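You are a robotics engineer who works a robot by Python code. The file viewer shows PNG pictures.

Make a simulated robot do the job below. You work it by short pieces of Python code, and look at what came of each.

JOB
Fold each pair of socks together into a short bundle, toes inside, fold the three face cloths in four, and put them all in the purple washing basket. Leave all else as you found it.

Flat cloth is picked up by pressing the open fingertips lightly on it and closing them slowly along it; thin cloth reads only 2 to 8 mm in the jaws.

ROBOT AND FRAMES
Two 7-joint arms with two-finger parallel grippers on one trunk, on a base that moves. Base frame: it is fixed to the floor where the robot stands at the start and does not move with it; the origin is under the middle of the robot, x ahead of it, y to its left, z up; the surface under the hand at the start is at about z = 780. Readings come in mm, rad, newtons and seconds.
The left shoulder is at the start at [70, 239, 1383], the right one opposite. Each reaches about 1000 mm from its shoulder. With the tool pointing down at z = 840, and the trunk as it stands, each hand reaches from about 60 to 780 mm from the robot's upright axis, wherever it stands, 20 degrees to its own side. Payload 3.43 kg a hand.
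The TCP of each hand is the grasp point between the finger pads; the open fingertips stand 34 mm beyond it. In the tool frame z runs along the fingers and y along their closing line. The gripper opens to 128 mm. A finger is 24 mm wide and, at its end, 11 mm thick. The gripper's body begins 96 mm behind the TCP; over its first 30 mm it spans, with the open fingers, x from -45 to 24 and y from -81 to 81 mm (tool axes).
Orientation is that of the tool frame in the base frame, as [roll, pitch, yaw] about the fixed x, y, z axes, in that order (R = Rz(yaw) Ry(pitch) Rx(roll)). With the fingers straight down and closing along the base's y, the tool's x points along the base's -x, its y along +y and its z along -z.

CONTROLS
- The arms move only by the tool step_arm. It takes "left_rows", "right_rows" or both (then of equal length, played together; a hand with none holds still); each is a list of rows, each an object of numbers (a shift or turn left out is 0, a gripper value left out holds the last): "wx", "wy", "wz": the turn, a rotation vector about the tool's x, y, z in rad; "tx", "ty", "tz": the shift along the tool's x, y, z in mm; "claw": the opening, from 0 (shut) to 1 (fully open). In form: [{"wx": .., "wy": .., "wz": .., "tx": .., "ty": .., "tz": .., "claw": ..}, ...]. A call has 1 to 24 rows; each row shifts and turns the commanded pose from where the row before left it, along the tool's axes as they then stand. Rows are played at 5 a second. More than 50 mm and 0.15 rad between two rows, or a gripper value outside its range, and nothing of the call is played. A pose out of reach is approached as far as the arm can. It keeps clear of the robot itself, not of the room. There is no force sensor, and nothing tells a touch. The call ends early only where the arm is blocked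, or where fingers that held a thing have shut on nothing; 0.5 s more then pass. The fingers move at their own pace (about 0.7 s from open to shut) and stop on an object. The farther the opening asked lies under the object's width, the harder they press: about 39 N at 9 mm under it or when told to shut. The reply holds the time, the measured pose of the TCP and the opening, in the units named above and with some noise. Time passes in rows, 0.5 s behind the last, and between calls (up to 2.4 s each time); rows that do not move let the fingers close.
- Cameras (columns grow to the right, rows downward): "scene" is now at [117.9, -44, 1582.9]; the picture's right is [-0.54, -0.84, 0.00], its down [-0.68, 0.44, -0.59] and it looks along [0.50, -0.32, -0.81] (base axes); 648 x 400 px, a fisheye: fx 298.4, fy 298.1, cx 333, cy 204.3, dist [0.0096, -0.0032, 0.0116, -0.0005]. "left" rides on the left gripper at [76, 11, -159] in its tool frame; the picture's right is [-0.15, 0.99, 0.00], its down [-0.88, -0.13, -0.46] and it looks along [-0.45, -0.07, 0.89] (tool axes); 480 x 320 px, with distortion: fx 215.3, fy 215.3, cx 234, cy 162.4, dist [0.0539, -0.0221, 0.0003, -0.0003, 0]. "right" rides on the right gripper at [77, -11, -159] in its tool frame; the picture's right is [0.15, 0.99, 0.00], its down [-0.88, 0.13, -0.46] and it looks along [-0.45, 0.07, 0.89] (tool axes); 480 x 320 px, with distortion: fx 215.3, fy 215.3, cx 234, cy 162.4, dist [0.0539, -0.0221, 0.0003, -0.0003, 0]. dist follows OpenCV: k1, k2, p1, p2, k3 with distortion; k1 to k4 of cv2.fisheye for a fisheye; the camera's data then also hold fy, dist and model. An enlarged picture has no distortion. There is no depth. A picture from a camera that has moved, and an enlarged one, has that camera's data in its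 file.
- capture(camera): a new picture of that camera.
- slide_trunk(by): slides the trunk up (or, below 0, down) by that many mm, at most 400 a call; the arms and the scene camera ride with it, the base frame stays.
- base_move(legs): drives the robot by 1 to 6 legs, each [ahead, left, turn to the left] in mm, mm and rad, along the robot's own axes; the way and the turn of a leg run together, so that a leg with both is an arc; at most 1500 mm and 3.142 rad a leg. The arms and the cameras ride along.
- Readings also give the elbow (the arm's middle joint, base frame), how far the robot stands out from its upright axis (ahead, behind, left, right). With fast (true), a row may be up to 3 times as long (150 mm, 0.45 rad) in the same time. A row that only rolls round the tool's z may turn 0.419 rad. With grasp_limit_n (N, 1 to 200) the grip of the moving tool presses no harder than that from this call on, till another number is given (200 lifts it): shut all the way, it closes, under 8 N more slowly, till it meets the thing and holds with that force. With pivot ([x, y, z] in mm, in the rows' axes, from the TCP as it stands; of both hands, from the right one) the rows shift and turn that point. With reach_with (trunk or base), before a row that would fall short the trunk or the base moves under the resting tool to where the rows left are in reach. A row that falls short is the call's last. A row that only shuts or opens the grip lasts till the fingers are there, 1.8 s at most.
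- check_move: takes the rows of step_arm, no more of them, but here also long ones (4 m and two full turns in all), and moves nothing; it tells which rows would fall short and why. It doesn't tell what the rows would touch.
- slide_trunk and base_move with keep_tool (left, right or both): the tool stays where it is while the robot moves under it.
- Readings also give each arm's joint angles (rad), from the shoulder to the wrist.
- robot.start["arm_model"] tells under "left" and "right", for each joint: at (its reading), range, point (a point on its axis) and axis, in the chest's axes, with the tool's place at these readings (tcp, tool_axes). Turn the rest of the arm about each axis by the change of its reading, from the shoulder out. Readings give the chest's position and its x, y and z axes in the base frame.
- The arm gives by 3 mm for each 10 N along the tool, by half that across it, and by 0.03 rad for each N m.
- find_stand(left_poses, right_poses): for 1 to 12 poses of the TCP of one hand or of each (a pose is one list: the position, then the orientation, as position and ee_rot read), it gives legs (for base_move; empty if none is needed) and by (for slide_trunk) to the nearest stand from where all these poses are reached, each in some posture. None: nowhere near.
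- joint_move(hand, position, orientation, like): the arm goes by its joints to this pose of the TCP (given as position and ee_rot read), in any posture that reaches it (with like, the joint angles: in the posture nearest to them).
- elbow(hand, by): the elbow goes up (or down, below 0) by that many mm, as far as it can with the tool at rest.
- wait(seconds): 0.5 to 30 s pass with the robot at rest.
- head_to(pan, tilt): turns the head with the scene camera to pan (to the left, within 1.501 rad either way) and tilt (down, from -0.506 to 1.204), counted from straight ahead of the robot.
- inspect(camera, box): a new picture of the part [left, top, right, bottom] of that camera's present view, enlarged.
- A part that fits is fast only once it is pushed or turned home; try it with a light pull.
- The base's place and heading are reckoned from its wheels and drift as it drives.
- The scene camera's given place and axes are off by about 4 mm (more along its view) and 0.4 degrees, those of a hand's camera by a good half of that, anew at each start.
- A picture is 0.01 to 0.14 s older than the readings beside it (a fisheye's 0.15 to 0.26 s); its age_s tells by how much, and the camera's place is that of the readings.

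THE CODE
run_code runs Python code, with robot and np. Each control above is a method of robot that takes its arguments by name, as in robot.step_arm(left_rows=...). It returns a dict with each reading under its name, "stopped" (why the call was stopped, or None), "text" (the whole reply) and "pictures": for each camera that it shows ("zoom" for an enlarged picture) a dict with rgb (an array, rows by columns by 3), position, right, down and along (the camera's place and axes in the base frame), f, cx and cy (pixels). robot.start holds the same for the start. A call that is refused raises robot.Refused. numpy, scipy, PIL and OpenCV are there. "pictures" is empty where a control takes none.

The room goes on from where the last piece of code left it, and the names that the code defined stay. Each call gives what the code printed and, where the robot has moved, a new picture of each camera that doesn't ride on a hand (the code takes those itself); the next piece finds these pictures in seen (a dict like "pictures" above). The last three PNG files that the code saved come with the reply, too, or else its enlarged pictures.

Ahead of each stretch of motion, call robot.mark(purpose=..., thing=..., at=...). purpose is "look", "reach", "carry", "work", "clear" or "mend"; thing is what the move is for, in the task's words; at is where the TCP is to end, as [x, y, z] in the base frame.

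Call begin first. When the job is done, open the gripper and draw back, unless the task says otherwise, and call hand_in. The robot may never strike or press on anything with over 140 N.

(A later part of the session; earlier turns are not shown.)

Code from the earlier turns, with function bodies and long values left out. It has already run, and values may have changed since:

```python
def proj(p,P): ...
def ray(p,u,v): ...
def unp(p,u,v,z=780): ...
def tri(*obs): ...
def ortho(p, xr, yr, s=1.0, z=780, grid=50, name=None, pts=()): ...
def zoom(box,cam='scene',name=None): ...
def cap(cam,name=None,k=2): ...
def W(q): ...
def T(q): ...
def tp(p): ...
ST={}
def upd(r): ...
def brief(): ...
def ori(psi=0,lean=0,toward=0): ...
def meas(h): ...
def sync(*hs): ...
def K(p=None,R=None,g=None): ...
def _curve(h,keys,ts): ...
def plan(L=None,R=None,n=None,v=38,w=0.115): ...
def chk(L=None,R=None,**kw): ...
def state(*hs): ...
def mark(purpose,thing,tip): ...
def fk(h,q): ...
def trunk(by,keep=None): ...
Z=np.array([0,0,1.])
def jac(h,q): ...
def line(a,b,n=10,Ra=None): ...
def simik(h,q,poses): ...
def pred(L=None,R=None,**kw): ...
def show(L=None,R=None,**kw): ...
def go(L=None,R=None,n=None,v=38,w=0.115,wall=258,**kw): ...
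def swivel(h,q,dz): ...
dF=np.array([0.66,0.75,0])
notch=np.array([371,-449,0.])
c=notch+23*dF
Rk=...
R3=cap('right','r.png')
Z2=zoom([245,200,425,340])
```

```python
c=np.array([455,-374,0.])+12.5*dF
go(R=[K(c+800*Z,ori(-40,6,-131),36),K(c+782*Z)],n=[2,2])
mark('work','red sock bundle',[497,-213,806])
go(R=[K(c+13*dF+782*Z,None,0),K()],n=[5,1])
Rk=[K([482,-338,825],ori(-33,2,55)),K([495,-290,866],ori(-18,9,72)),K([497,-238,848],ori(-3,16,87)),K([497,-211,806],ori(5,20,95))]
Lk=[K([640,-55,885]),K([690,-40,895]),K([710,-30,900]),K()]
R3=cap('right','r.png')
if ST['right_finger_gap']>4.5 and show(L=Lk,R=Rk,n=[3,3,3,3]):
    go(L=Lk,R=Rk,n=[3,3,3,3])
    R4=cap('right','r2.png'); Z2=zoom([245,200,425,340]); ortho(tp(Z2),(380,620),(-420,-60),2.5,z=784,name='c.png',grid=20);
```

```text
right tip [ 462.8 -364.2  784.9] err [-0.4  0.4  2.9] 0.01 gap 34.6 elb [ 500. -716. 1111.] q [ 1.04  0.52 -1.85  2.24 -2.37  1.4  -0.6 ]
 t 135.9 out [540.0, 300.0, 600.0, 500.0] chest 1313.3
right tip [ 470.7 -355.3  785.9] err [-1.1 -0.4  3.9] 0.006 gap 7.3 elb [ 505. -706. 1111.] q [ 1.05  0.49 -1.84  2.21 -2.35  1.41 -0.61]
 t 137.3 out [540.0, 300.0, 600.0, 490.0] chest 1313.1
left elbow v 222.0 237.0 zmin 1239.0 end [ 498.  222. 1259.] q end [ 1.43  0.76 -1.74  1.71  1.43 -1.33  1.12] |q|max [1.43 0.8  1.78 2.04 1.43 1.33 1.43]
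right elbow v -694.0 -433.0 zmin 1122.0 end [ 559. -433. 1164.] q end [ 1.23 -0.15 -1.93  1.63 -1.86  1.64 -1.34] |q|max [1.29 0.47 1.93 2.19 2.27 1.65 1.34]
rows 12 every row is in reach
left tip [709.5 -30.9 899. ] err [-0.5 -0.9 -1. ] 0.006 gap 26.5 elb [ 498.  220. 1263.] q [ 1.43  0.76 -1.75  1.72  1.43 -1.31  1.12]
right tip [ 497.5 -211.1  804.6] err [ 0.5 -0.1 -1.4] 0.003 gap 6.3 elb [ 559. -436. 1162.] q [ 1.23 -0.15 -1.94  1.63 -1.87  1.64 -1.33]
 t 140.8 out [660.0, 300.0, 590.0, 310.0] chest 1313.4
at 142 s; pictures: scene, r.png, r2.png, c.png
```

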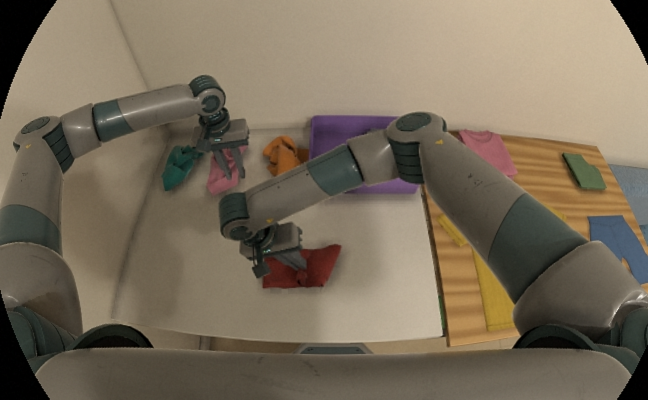

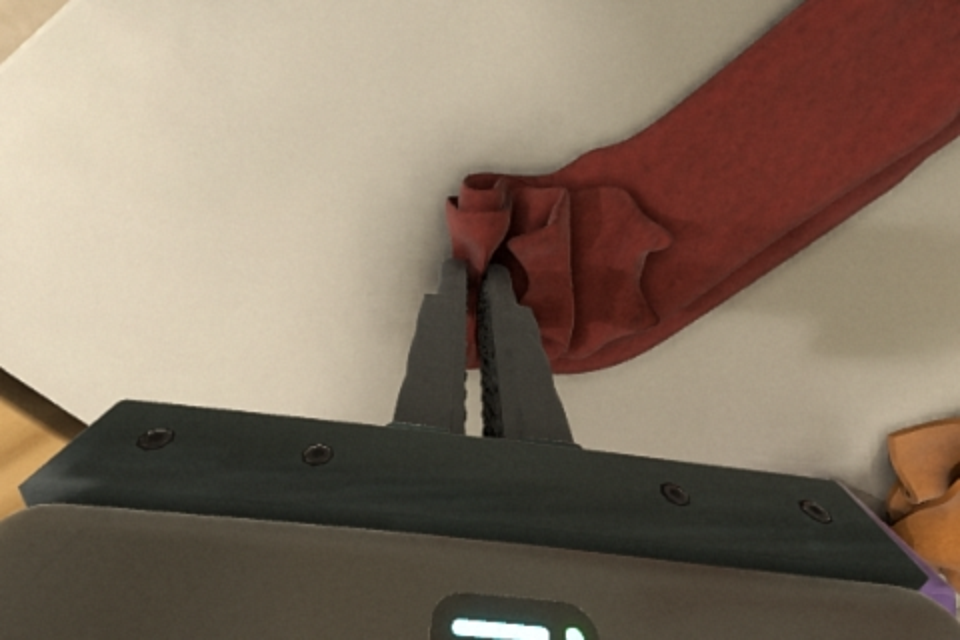

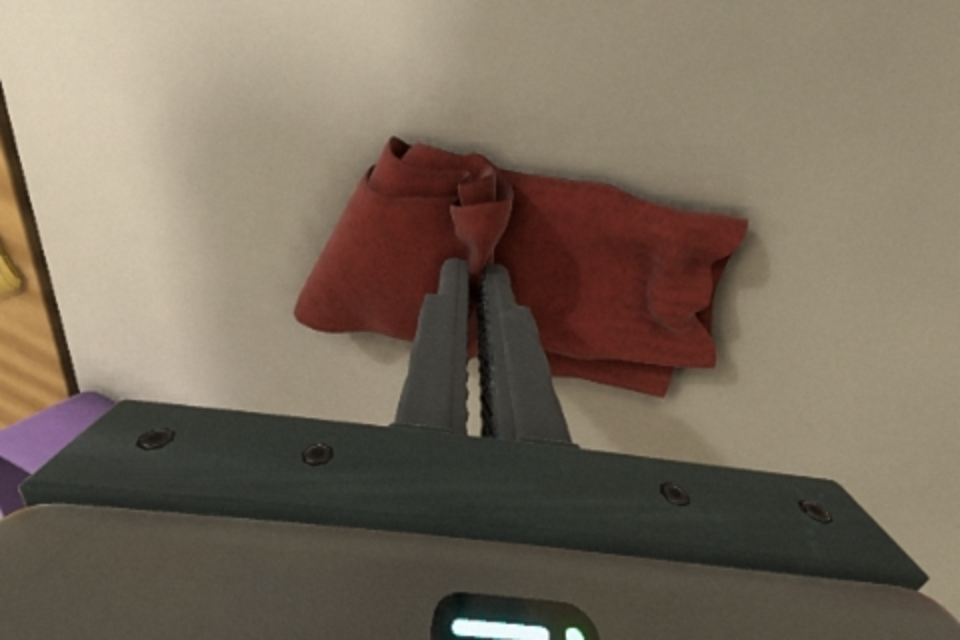

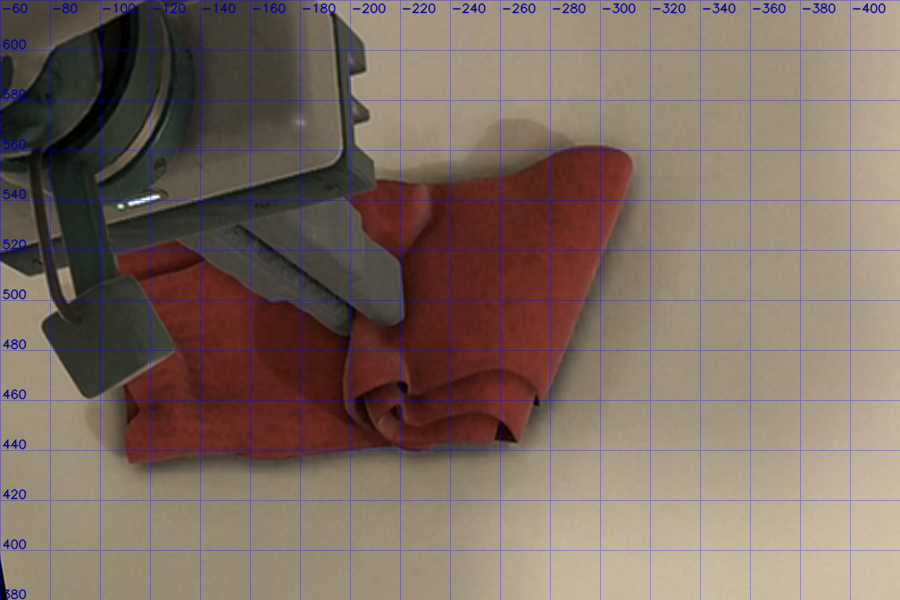

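```python
go(R=[K([497,-211,801]),K([497,-208,803],None,28)],n=[1,2],quiet=True)
mark('reach','cuffs of the red socks',[480,-122,810])
go(R=[K([495,-190,842],ori(5,15,95)),K([483,-130,830],ori(5,5,95),32),K([481,-122,808],ori(5,1,95))],n=[2,3,2])
R3=cap('right','r.png'); ortho(tp(R3),(400,600),(-340,-60),3,z=785,name='a.png',grid=20);
```

```text
right tip [ 481.2 -122.6  806.7] err [ 0.2 -0.6 -1.3] 0.007 gap 31.1 elb [ 555. -441. 1147.] q [ 1.18 -0.14 -1.85  1.68 -1.99  1.42 -1.32]
 t 148.4 out [660.0, 300.0, 590.0, 300.0] chest 1313.4
at 148 s; pictures: scene, r.png, a.png
```

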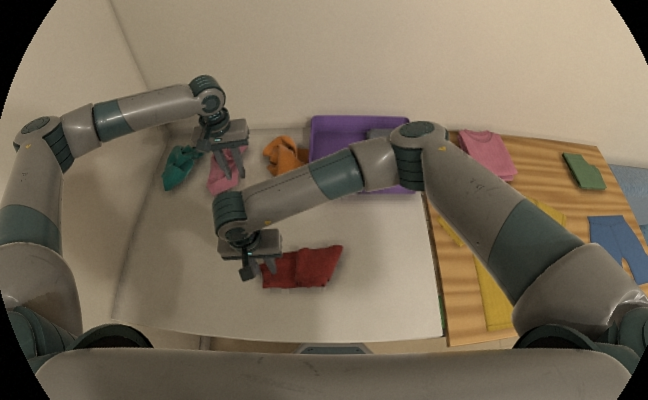

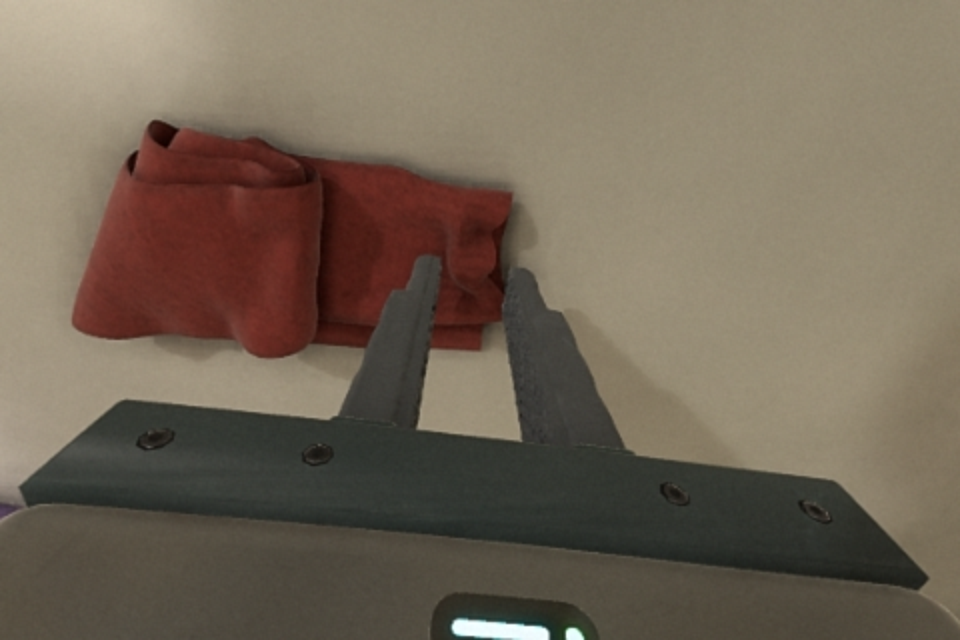

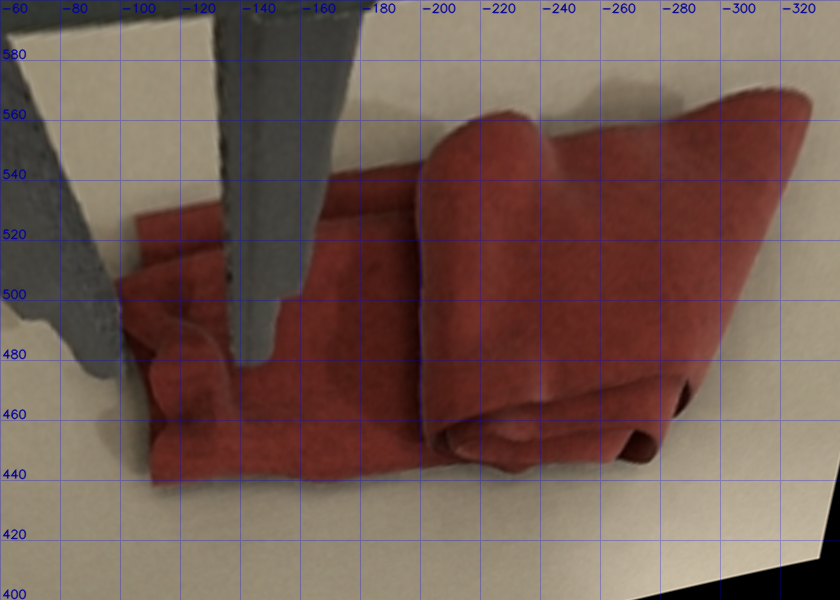

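```python
go(R=[K([483,-124,780.5],ori(5,1,95),31)],n=[3],quiet=True)
mark('work','cuffs of the red socks',[497,-232,812])
go(R=[K([484,-136,780.5],None,0),K()],n=[4,1])
R3=cap('right','r.png')
Rk=[K([485,-150,815],ori(5,8,-85)),K([490,-190,840],ori(5,22,-85)),K([495,-224,828],ori(5,35,-85)),K([497,-234,812],ori(5,42,-85))]
if ST['right_finger_gap']>2.5 and show(R=Rk,n=[3,3,3,2]):
    go(R=Rk,n=[3,3,3,2])
    R4=cap('right','r2.png'); Z2=zoom([255,220,375,320],name='a.png')
```

```text
right tip [ 483.8 -133.1  783.6] err [-0.2  2.9  3.1] 0.006 gap 4.4 elb [ 552. -451. 1136.] q [ 1.16 -0.11 -1.88  1.66 -2.01  1.38 -1.34]
 t 150.7 out [660.0, 300.0, 590.0, 300.0] chest 1313.5
right elbow v -736.0 -465.0 zmin 1114.0 end [ 485. -736. 1114.] q end [ 1.02  0.59 -1.79  2.03 -2.13  0.6  -1.72] |q|max [1.18 0.59 1.87 2.08 2.18 1.36 1.72]
rows 11 every row is in reach
right tip [ 497.4 -234.5  810.9] err [ 0.4 -0.5 -1.1] 0.005 gap 3.8 elb [ 484. -739. 1109.] q [ 1.01  0.58 -1.79  2.02 -2.15  0.61 -1.7 ]
 t 153.6 out [660.0, 300.0, 590.0, 520.0] chest 1313.4
at 154 s; pictures: scene, r.png, r2.png, a.png
```

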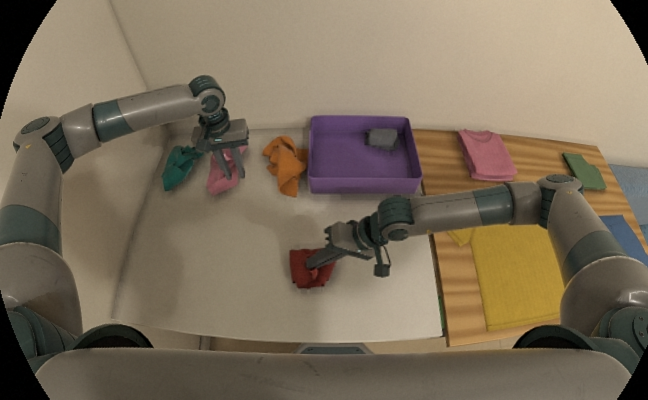

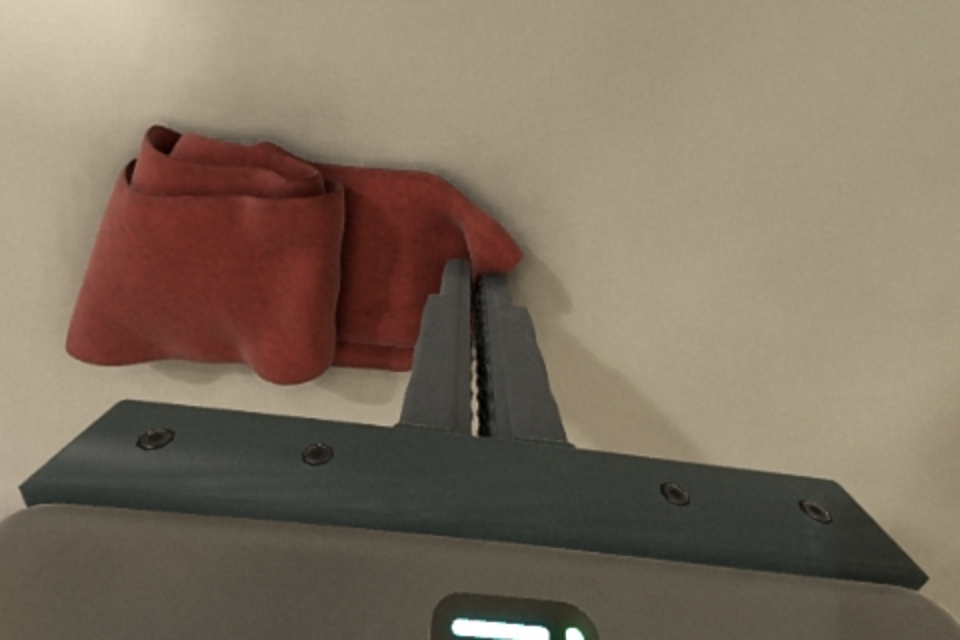

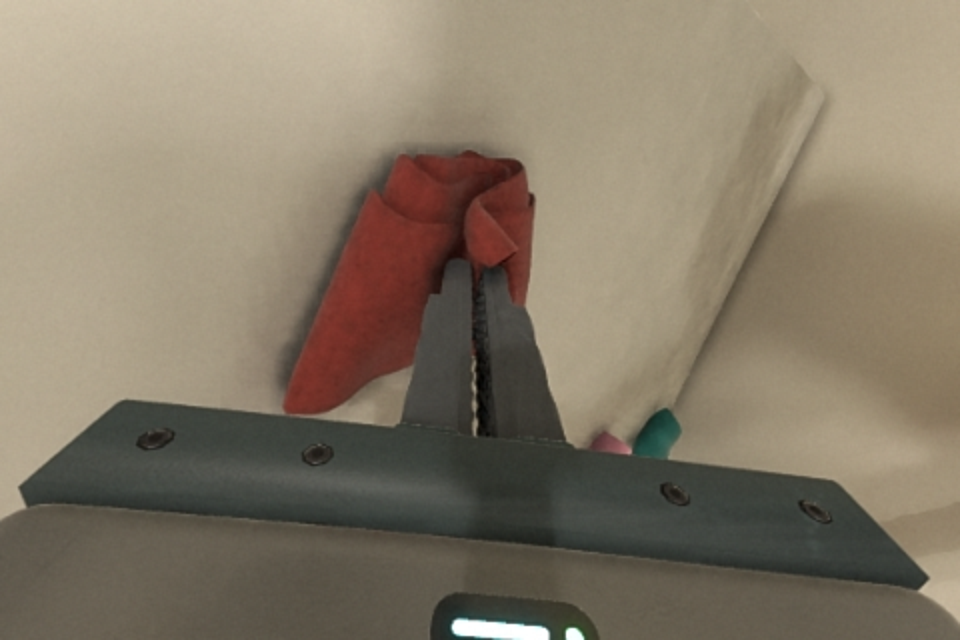

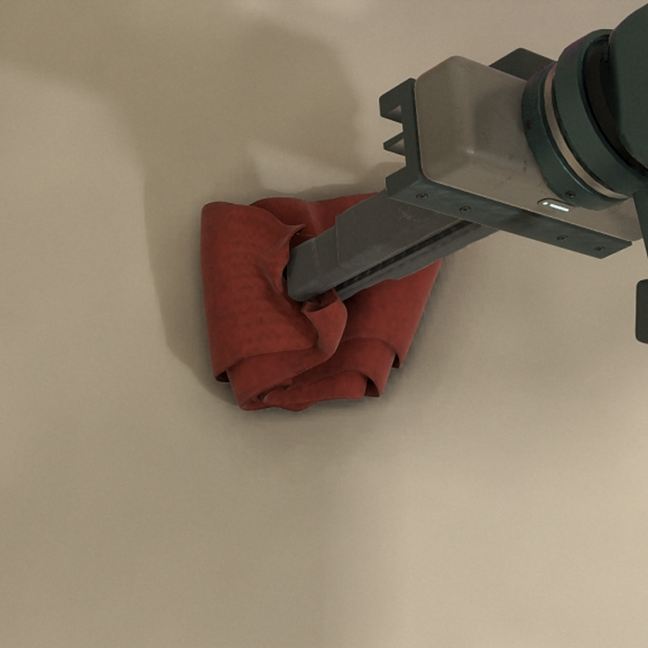

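```python
go(R=[K([499,-252,809]),K([499,-258,812],None,24)],n=[2,2],quiet=True)
mark('reach','red sock bundle',[495,-248,850])
go(R=[K([500,-282,845],ori(4,34,-85)),K([497,-250,858],ori(-5,0,-85),126)],n=[2,6])
R3=cap('right','r.png'); Z2=zoom([255,220,375,320],name='a.png'); ortho(tp(R3),(400,600),(-380,-120),3,z=795,name='b.png',grid=20);
```

```text
right tip [ 496.2 -249.9  856.5] err [-0.8  0.1 -1.5] 0.006 gap 125.8 elb [ 575. -574. 1180.] q [ 1.27  0.18 -1.81  2.03 -1.97  1.46 -1.14]
 t 157.8 out [660.0, 300.0, 590.0, 360.0] chest 1313.4
at 158 s; pictures: scene, r.png, a.png, b.png
```

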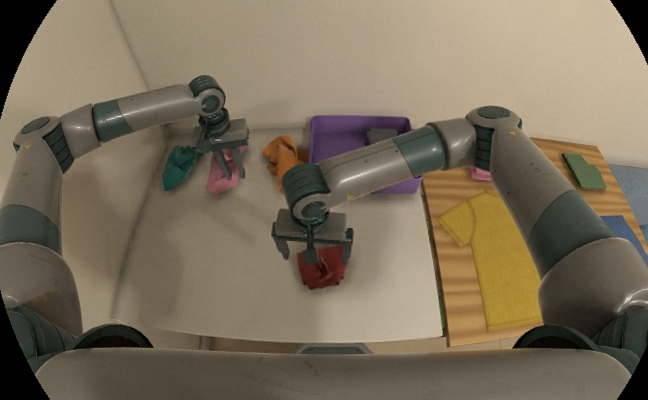

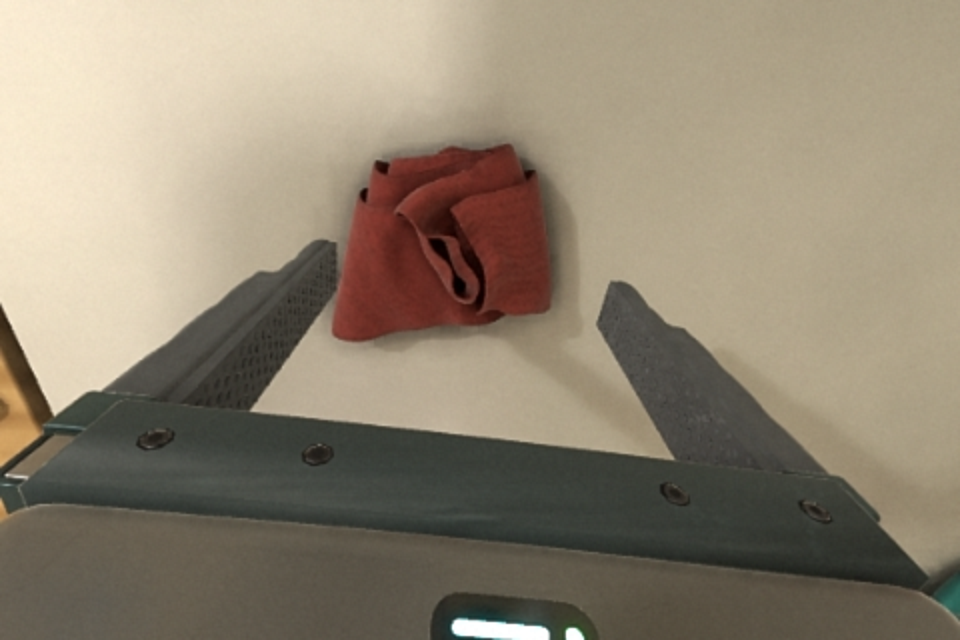

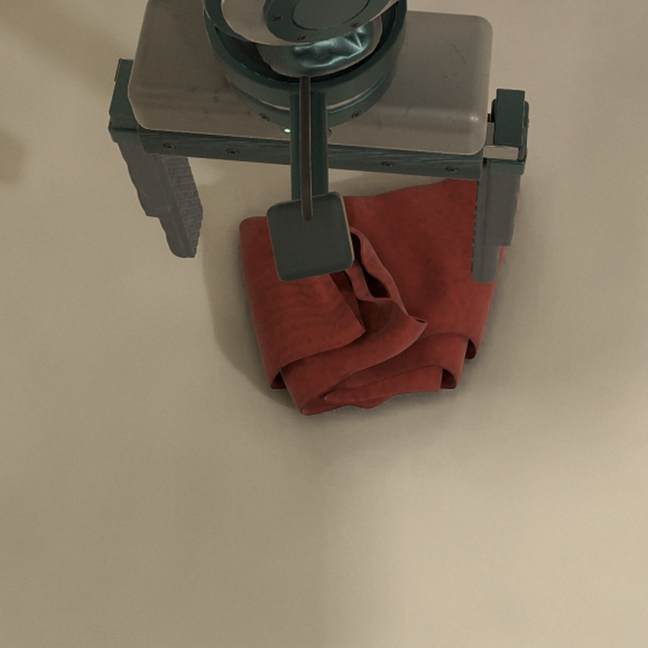

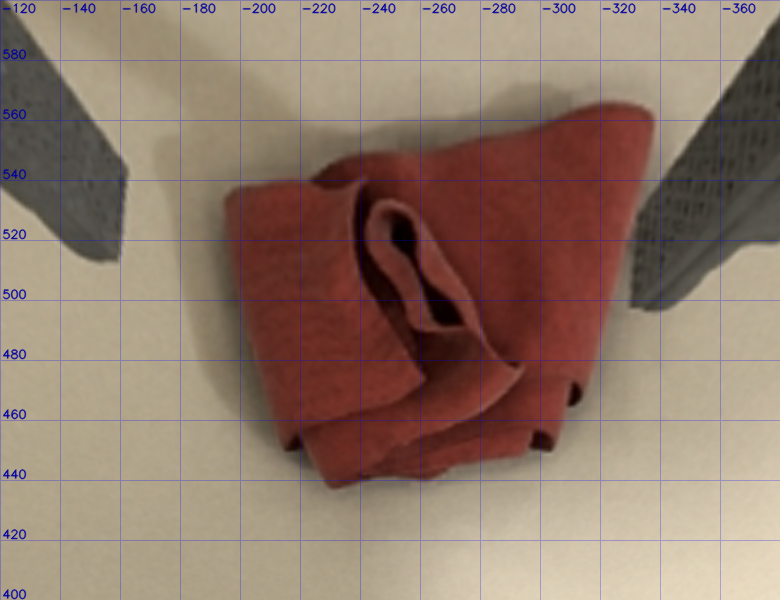

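```python
go(R=[K([492,-260,825],ori(-3),128),K([492,-260,781.5])],n=[2,3],quiet=True)
R3=cap('right','r.png')
mark('carry','red sock bundle',[945,-310,799])
go(R=[K(None,None,22),K()],n=[3,2],grasp_limit_n=12)
R4=cap('right','r2.png')
```

```text
right tip [ 492.4 -259.6  782.2] err [0.4 0.4 0.7] 0.01 gap 28.3 elb [ 558. -578. 1138.] q [ 1.17  0.18 -1.9   1.94 -2.1   1.38 -1.21]
 t 168.5 out [660.0, 300.0, 590.0, 360.0] chest 1313.5
at 169 s; pictures: scene, r.png, r2.png
```

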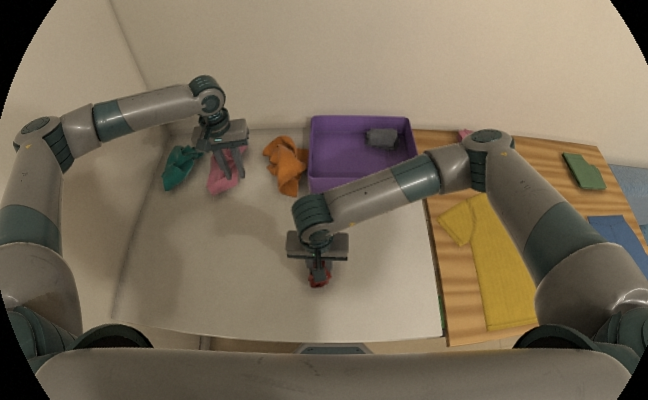

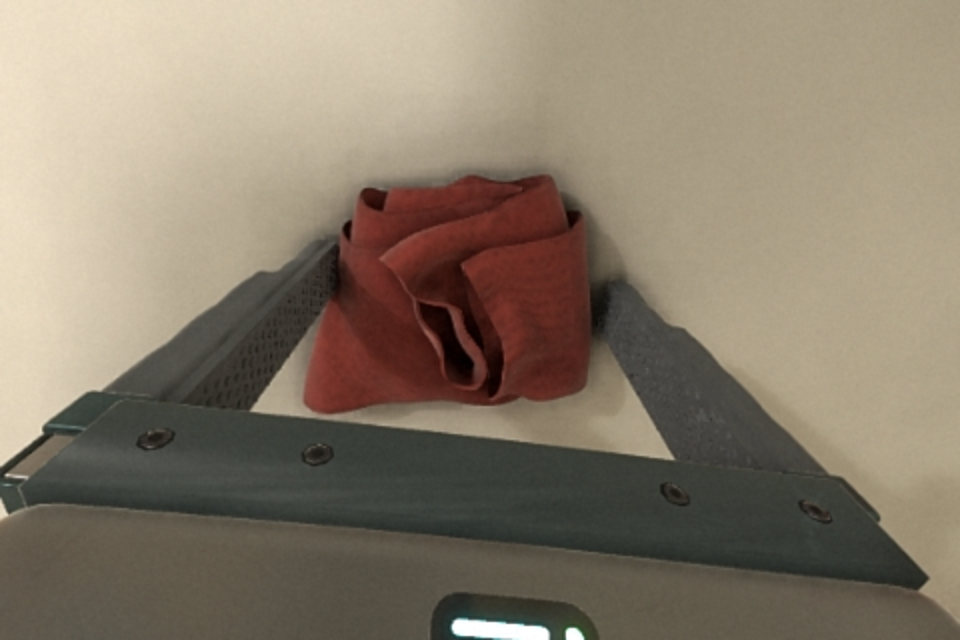

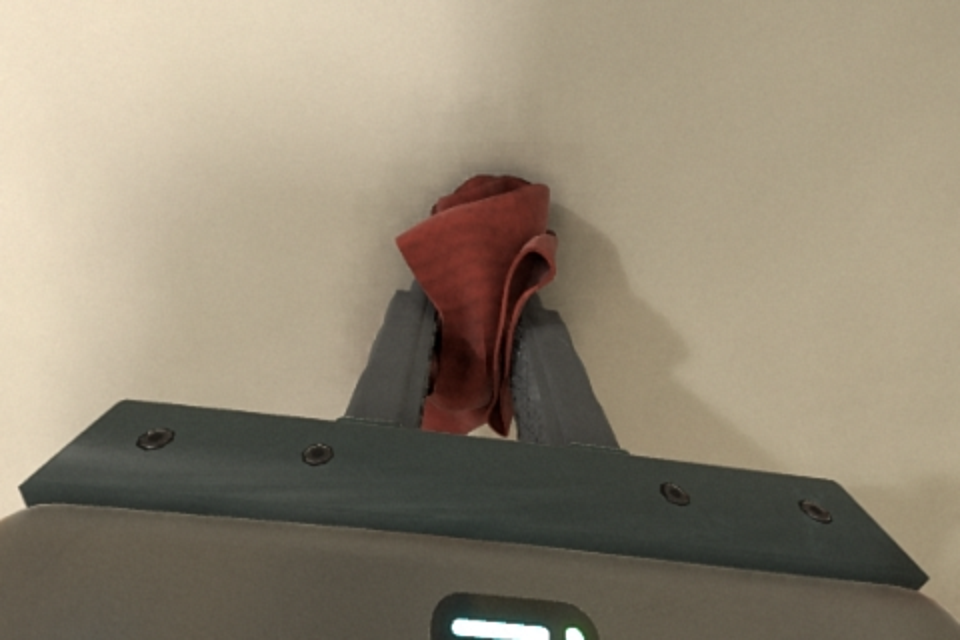

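```python
Rk=[K([515,-268,850],ori(-12),20),K([700,-300,918],ori(-52,12,185)),K([905,-312,880],ori(-87,26,188)),K([946,-312,812],ori(-90,28,188))]
if show(R=Rk,n=[3,6,6,4]):
    go(R=Rk,n=[3,6,6,4])
    R3=cap('right','r.png'); Z2=zoom([300,105,430,205],name='a.png')
```

```text
right elbow v -637.0 -534.0 zmin 1148.0 end [ 565. -534. 1148.] q end [ 1.17  0.09 -1.51  0.84 -2.24  0.94 -0.64] |q|max [1.34 0.33 1.87 2.02 2.24 1.47 1.19]
rows 20 every row is in reach
right tip [ 945.7 -311.9  810.6] err [-0.3  0.1 -1.4] 0.005 gap 24.4 elb [ 566. -538. 1147.] q [ 1.17  0.09 -1.53  0.86 -2.24  0.95 -0.62]
 t 176.0 out [870.0, 300.0, 590.0, 320.0] chest 1312.2
at 178 s; pictures: scene, r.png, a.png
```

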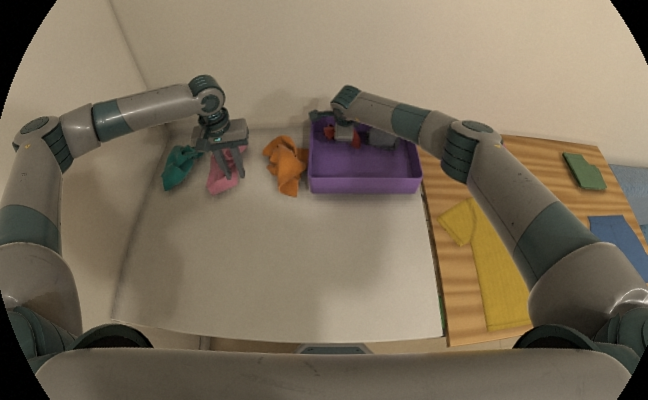

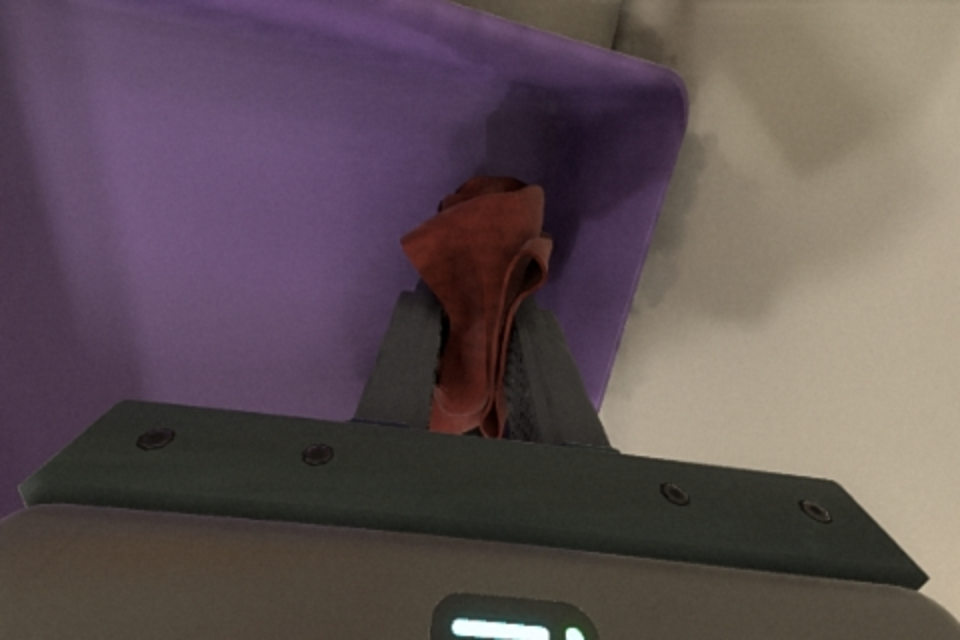

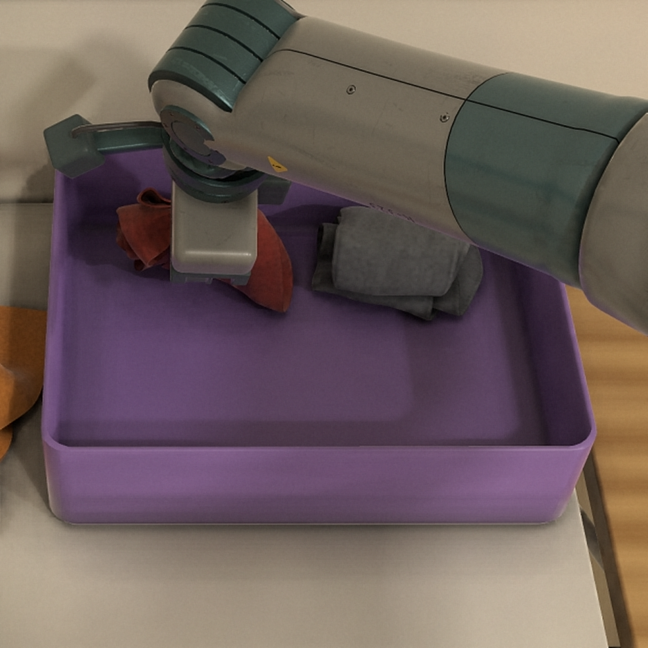

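```python
go(R=[K([954,-312,799]),K([954,-312,805],None,52)],n=[2,3],quiet=True,grasp_limit_n=200)
mark('clear','red sock bundle',[640,-400,905])
go(R=[K([915,-318,882]),K([770,-350,915],ori(-70,12,188),40),K([620,-420,900],ori(-40),36)],n=[3,4,4])
Z2=zoom([310,105,400,185],name='a.png'); Zo=zoom([248,125,322,199],name='b.png'); ortho(tp(Zo),(680,1020),(-260,0),3,z=785,name='c.png',grid=20);
```

```text
right tip [ 619.9 -420.4  898.6] err [-0.1 -0.4 -1.4] 0.006 gap 35.5 elb [ 529. -745. 1217.] q [ 1.32  0.6  -1.64  1.98 -1.86  1.46 -1.03]
 t 186.8 out [660.0, 300.0, 590.0, 520.0] chest 1312.2
at 187 s; pictures: scene, a.png, b.png, c.png
```

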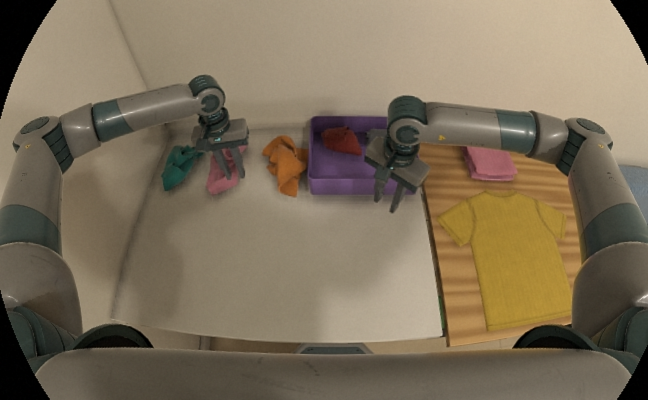

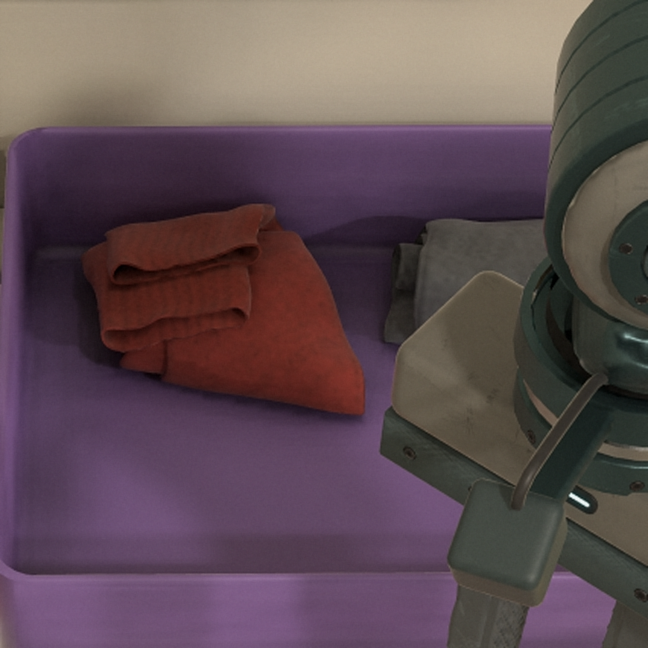

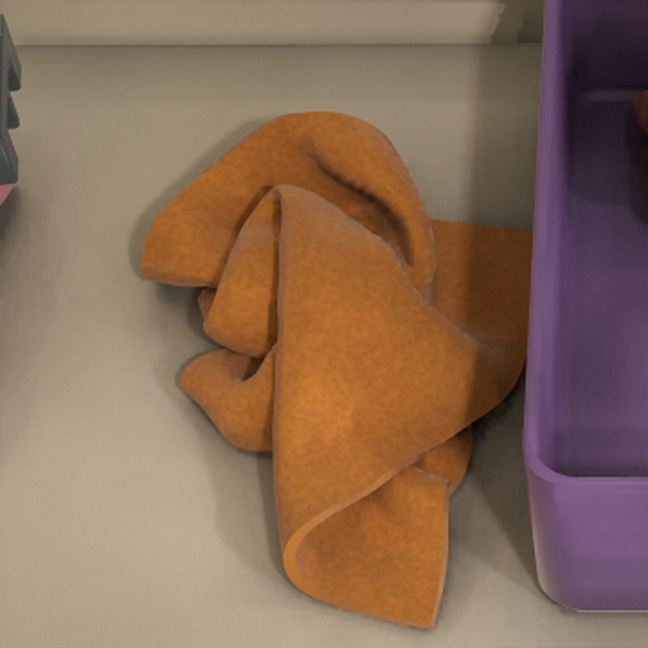

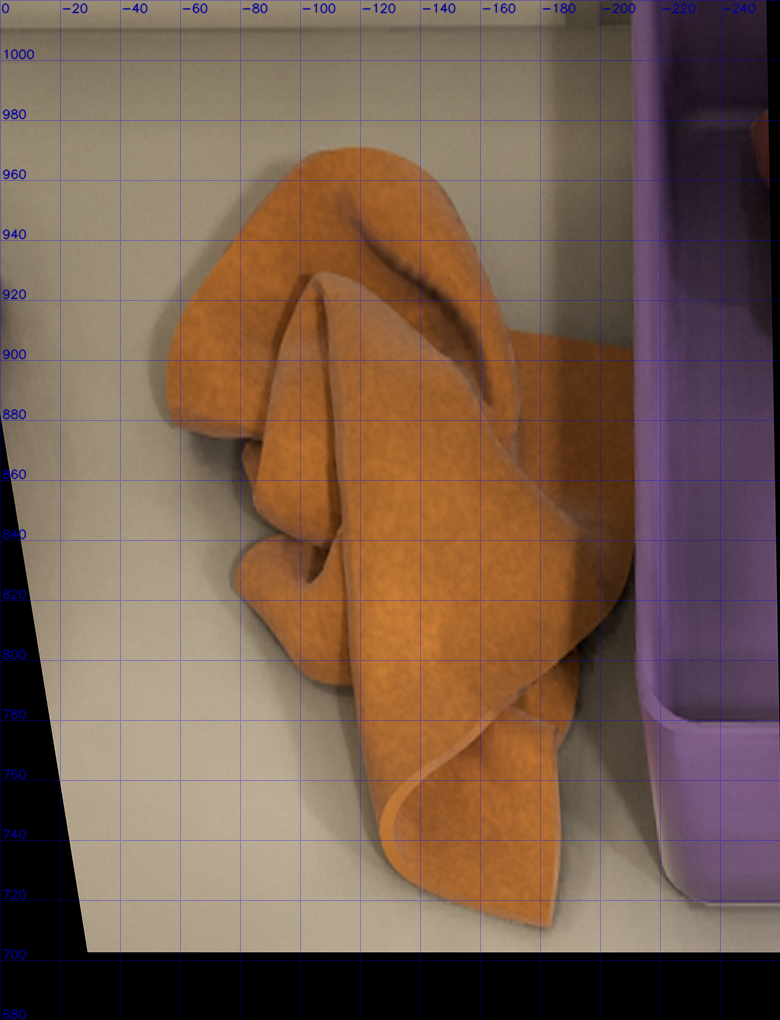

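```python
mark('reach','orange face cloth',[735,-168,781])
go(L=[K([715,-130,870],ori(-32),34),K([733,-168,812],ori(-50))],n=[4,3])
L3=cap('left','l.png'); ortho(tp(L3),(660,860),(-260,-60),4,z=783,name='a.png',grid=20);
```

```text
left tip [ 732.1 -169.7  811.3] err [-0.9 -1.7 -0.7] 0.005 gap 32.3 elb [ 560.   95. 1212.] q [ 1.34  0.42 -1.83  1.47  1.38 -1.2   0.24]
 t 189.3 out [700.0, 300.0, 470.0, 520.0] chest 1312.7
at 189 s; pictures: scene, l.png, a.png
```

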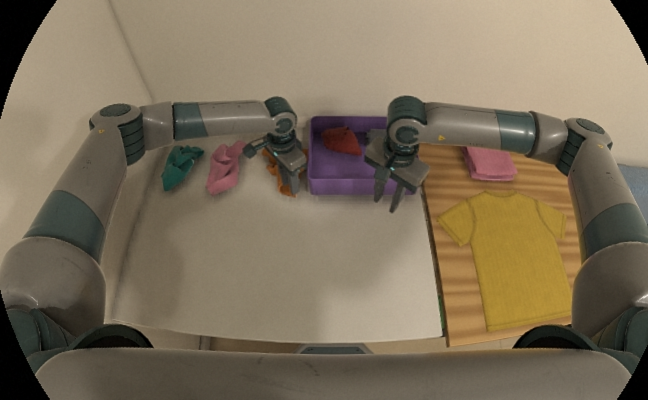

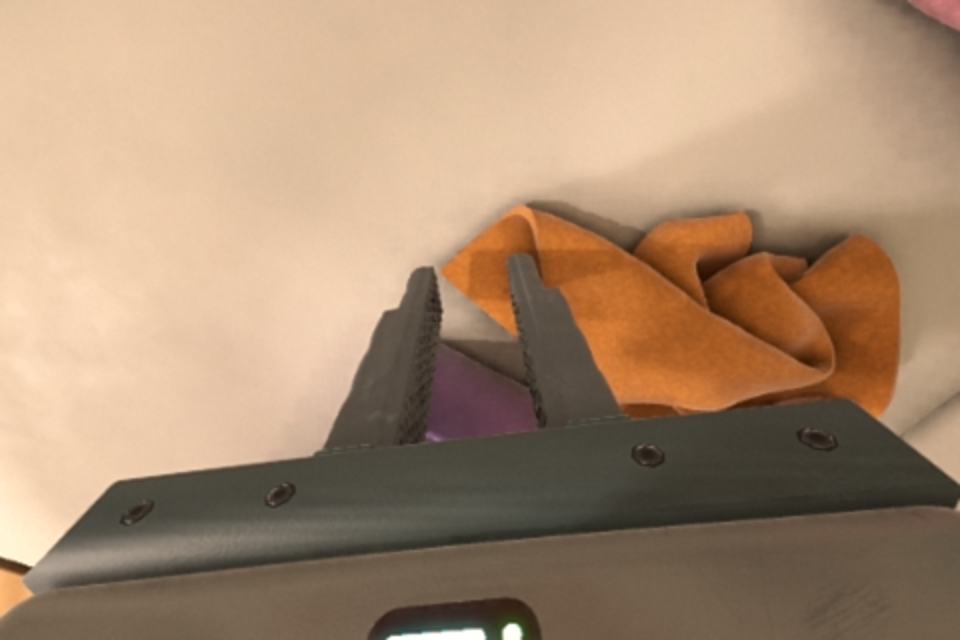

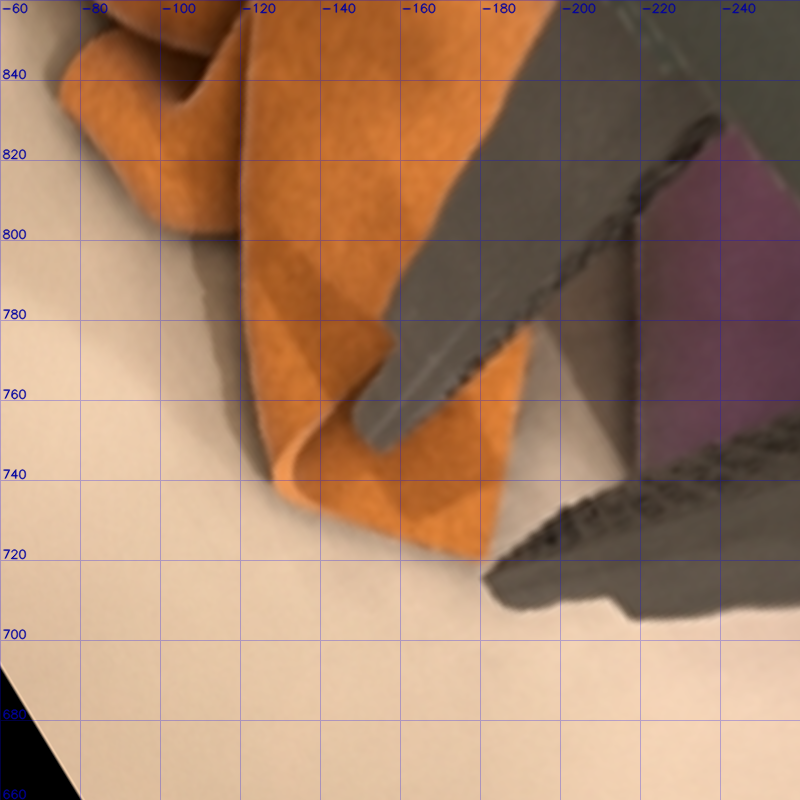

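```python
def hd(a): return np.array([np.cos(np.radians(a)),np.sin(np.radians(a)),0])
A=np.array([720,-181.5,0]); d=hd(33); c=A+20*d
go(L=[K(c-5*d+795*Z,ori(-57),29),K(c+781*Z)],n=[2,2])
L3=cap('left','l.png')
mark('work','orange face cloth',c+781*Z)
go(L=[K(c+6*d+780.5*Z,None,0),K()],n=[4,1])
L4=cap('left','l2.png'); zl=zoom([180,80,300,200],'left','a.png')
```

```text
left tip [ 736.4 -173.2  782.8] err [-0.3 -2.6  1.8] 0.012 gap 29.2 elb [ 561.   83. 1195.] q [ 1.3   0.39 -1.84  1.41  1.35 -1.16  0.1 ]
 t 190.7 out [700.0, 300.0, 460.0, 520.0] chest 1312.8
left tip [ 741.8 -170.6  783. ] err [-0.  -3.2  2.5] 0.008 gap 0.0 elb [ 560.   83. 1194.] q [ 1.3   0.39 -1.84  1.38  1.37 -1.16  0.06]
 t 196.8 out [710.0, 300.0, 460.0, 520.0] chest 1312.7
at 197 s; pictures: scene, l.png, l2.png, a.png
```

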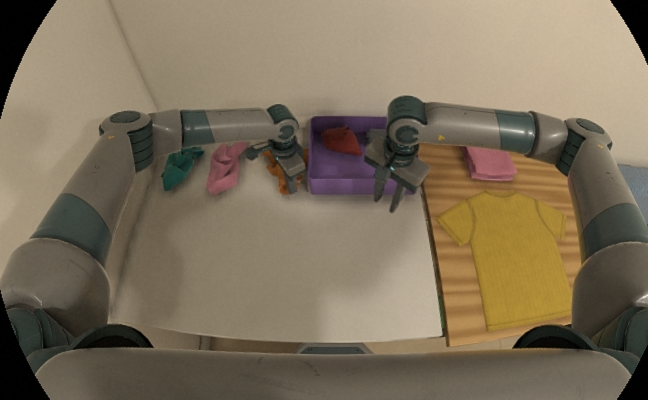

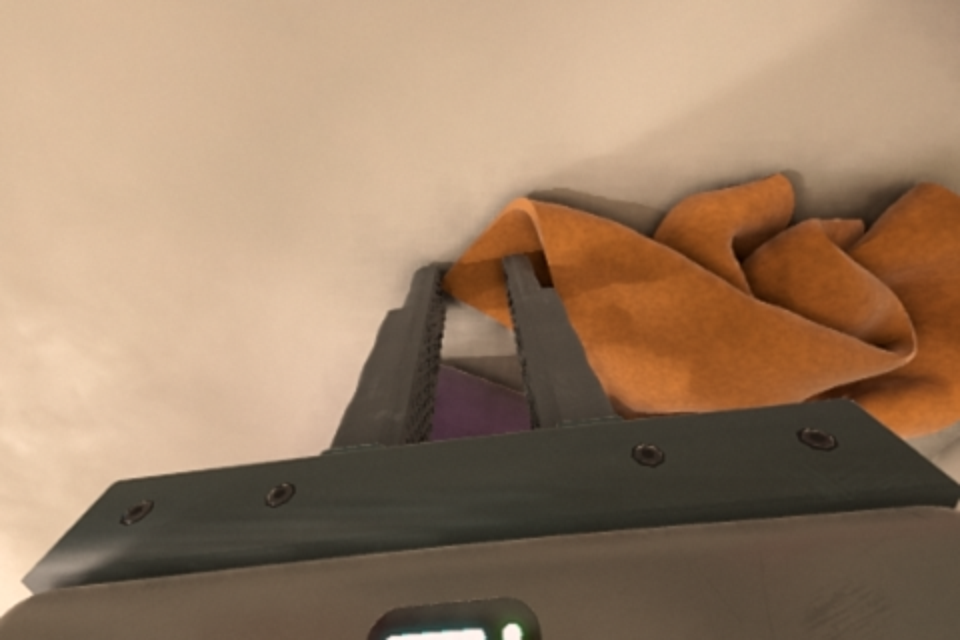

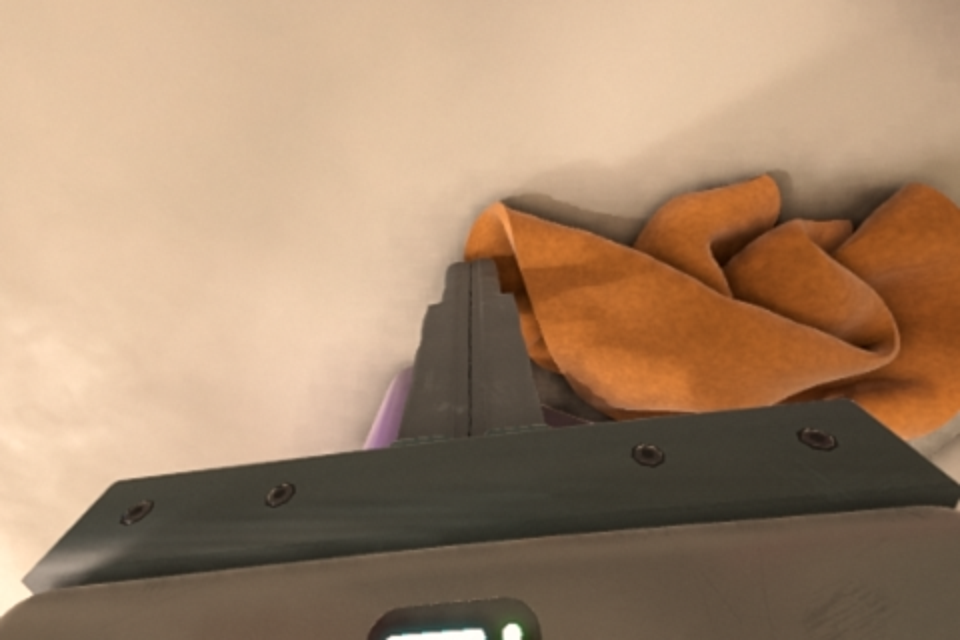

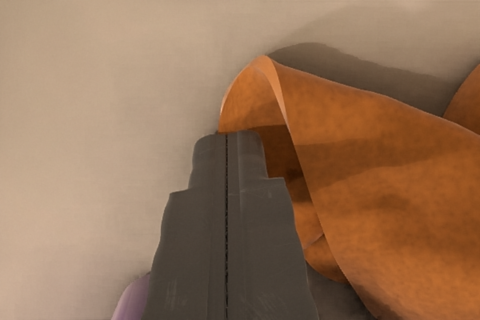

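```python
mark('mend','orange face cloth',[735,-172,800])
go(L=[K(c+0*d+800*Z,None,0),K(c-4*d+806*Z,None,42)],n=[2,2])
L3=cap('left','l.png'); ortho(tp(L3),(660,860),(-260,-60),4,z=783,name='a.png',grid=20); Zo=zoom([258,145,322,209],name='b.png')
```

```text
left tip [ 733.2 -174.3  805.1] err [-0.2 -1.5 -0.9] 0.008 gap 42.2 elb [ 560.   92. 1206.] q [ 1.32  0.41 -1.83  1.46  1.37 -1.2   0.11]
 t 198.0 out [700.0, 300.0, 460.0, 520.0] chest 1312.7
at 198 s; pictures: scene, l.png, a.png, b.png
```

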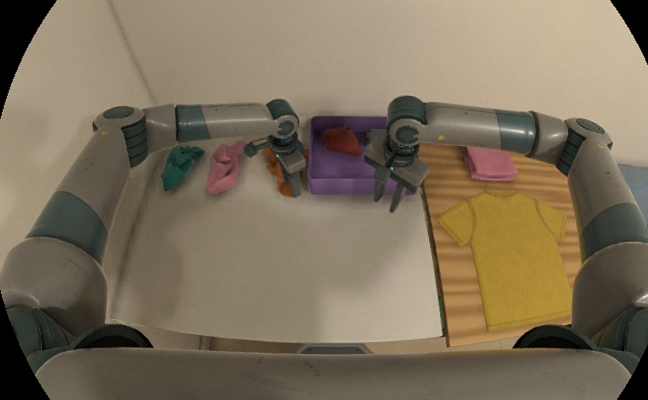

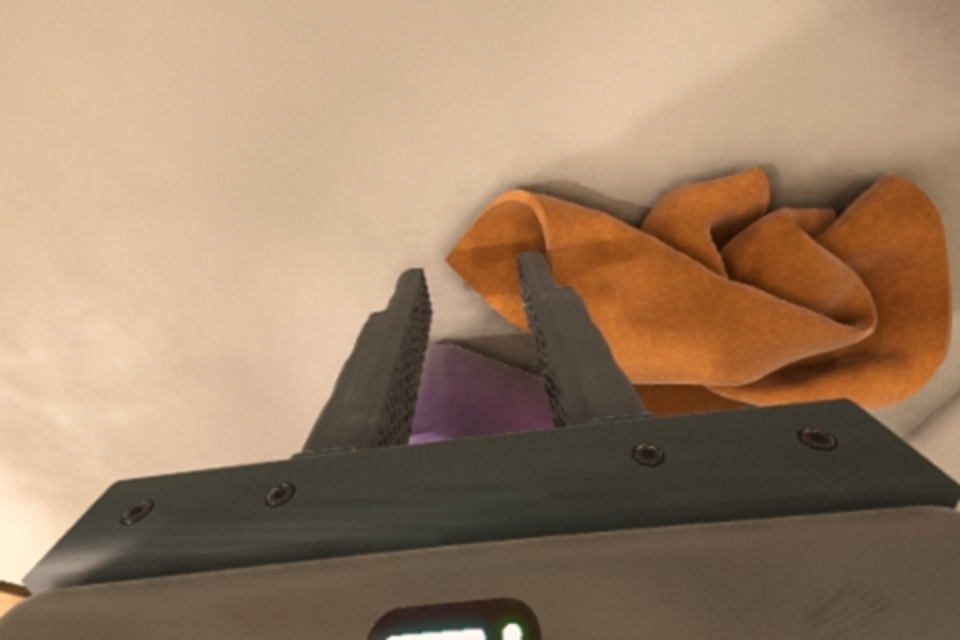

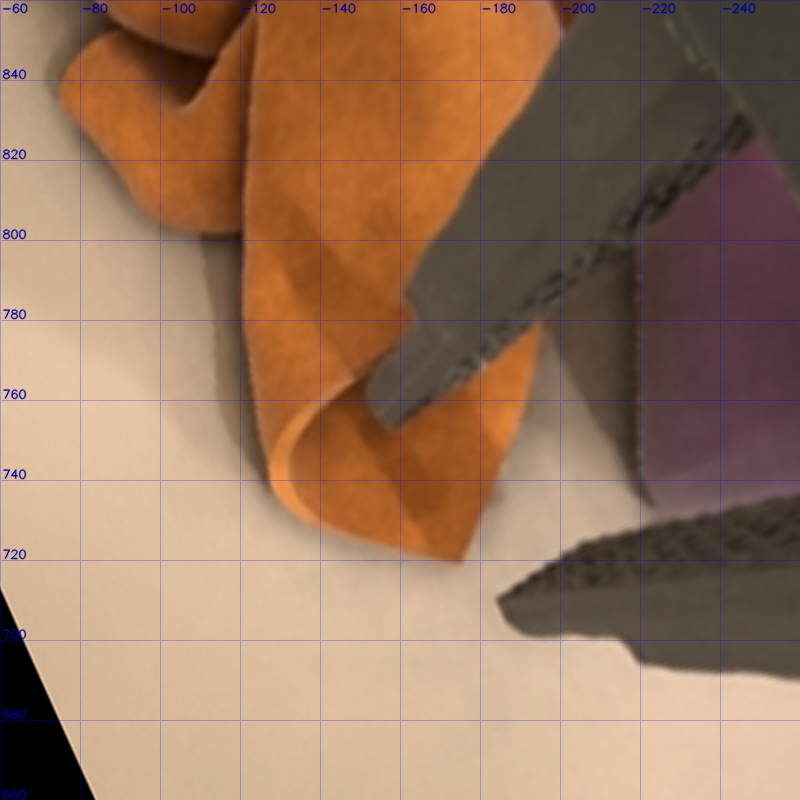

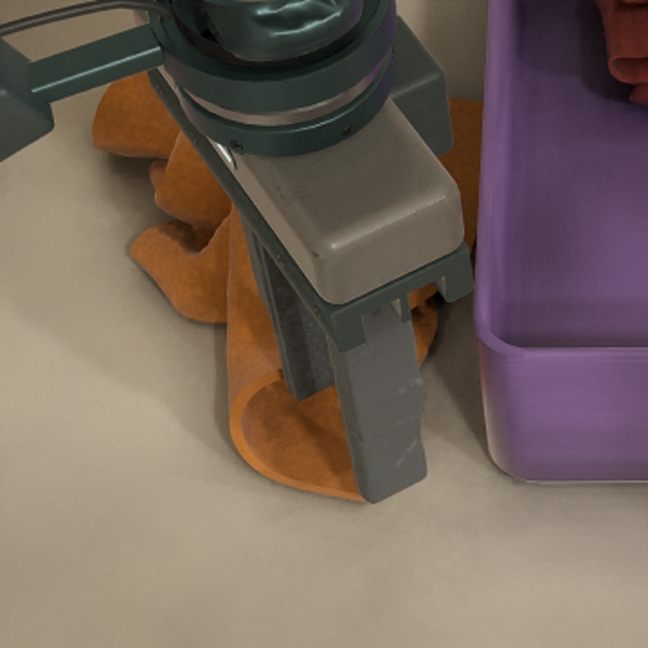

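```python
A=np.array([719,-175,0]); d=hd(28); c=A+32*d
go(L=[K(c-14*d+792*Z,ori(-60,2,-150),46),K(c+790*Z),K(c+781*Z)],n=[2,2,2])
L3=cap('left','l.png'); Zo=zoom([258,145,322,209],name='b.png')
```

```text
left tip [ 746.7 -162.5  781.9] err [-0.5 -2.5  0.9] 0.007 gap 45.1 elb [ 560.   86. 1198.] q [ 1.31  0.4  -1.86  1.4   1.33 -1.15  0.05]
 t 199.7 out [710.0, 300.0, 460.0, 520.0] chest 1311.9
at 200 s; pictures: scene, l.png, b.png
```

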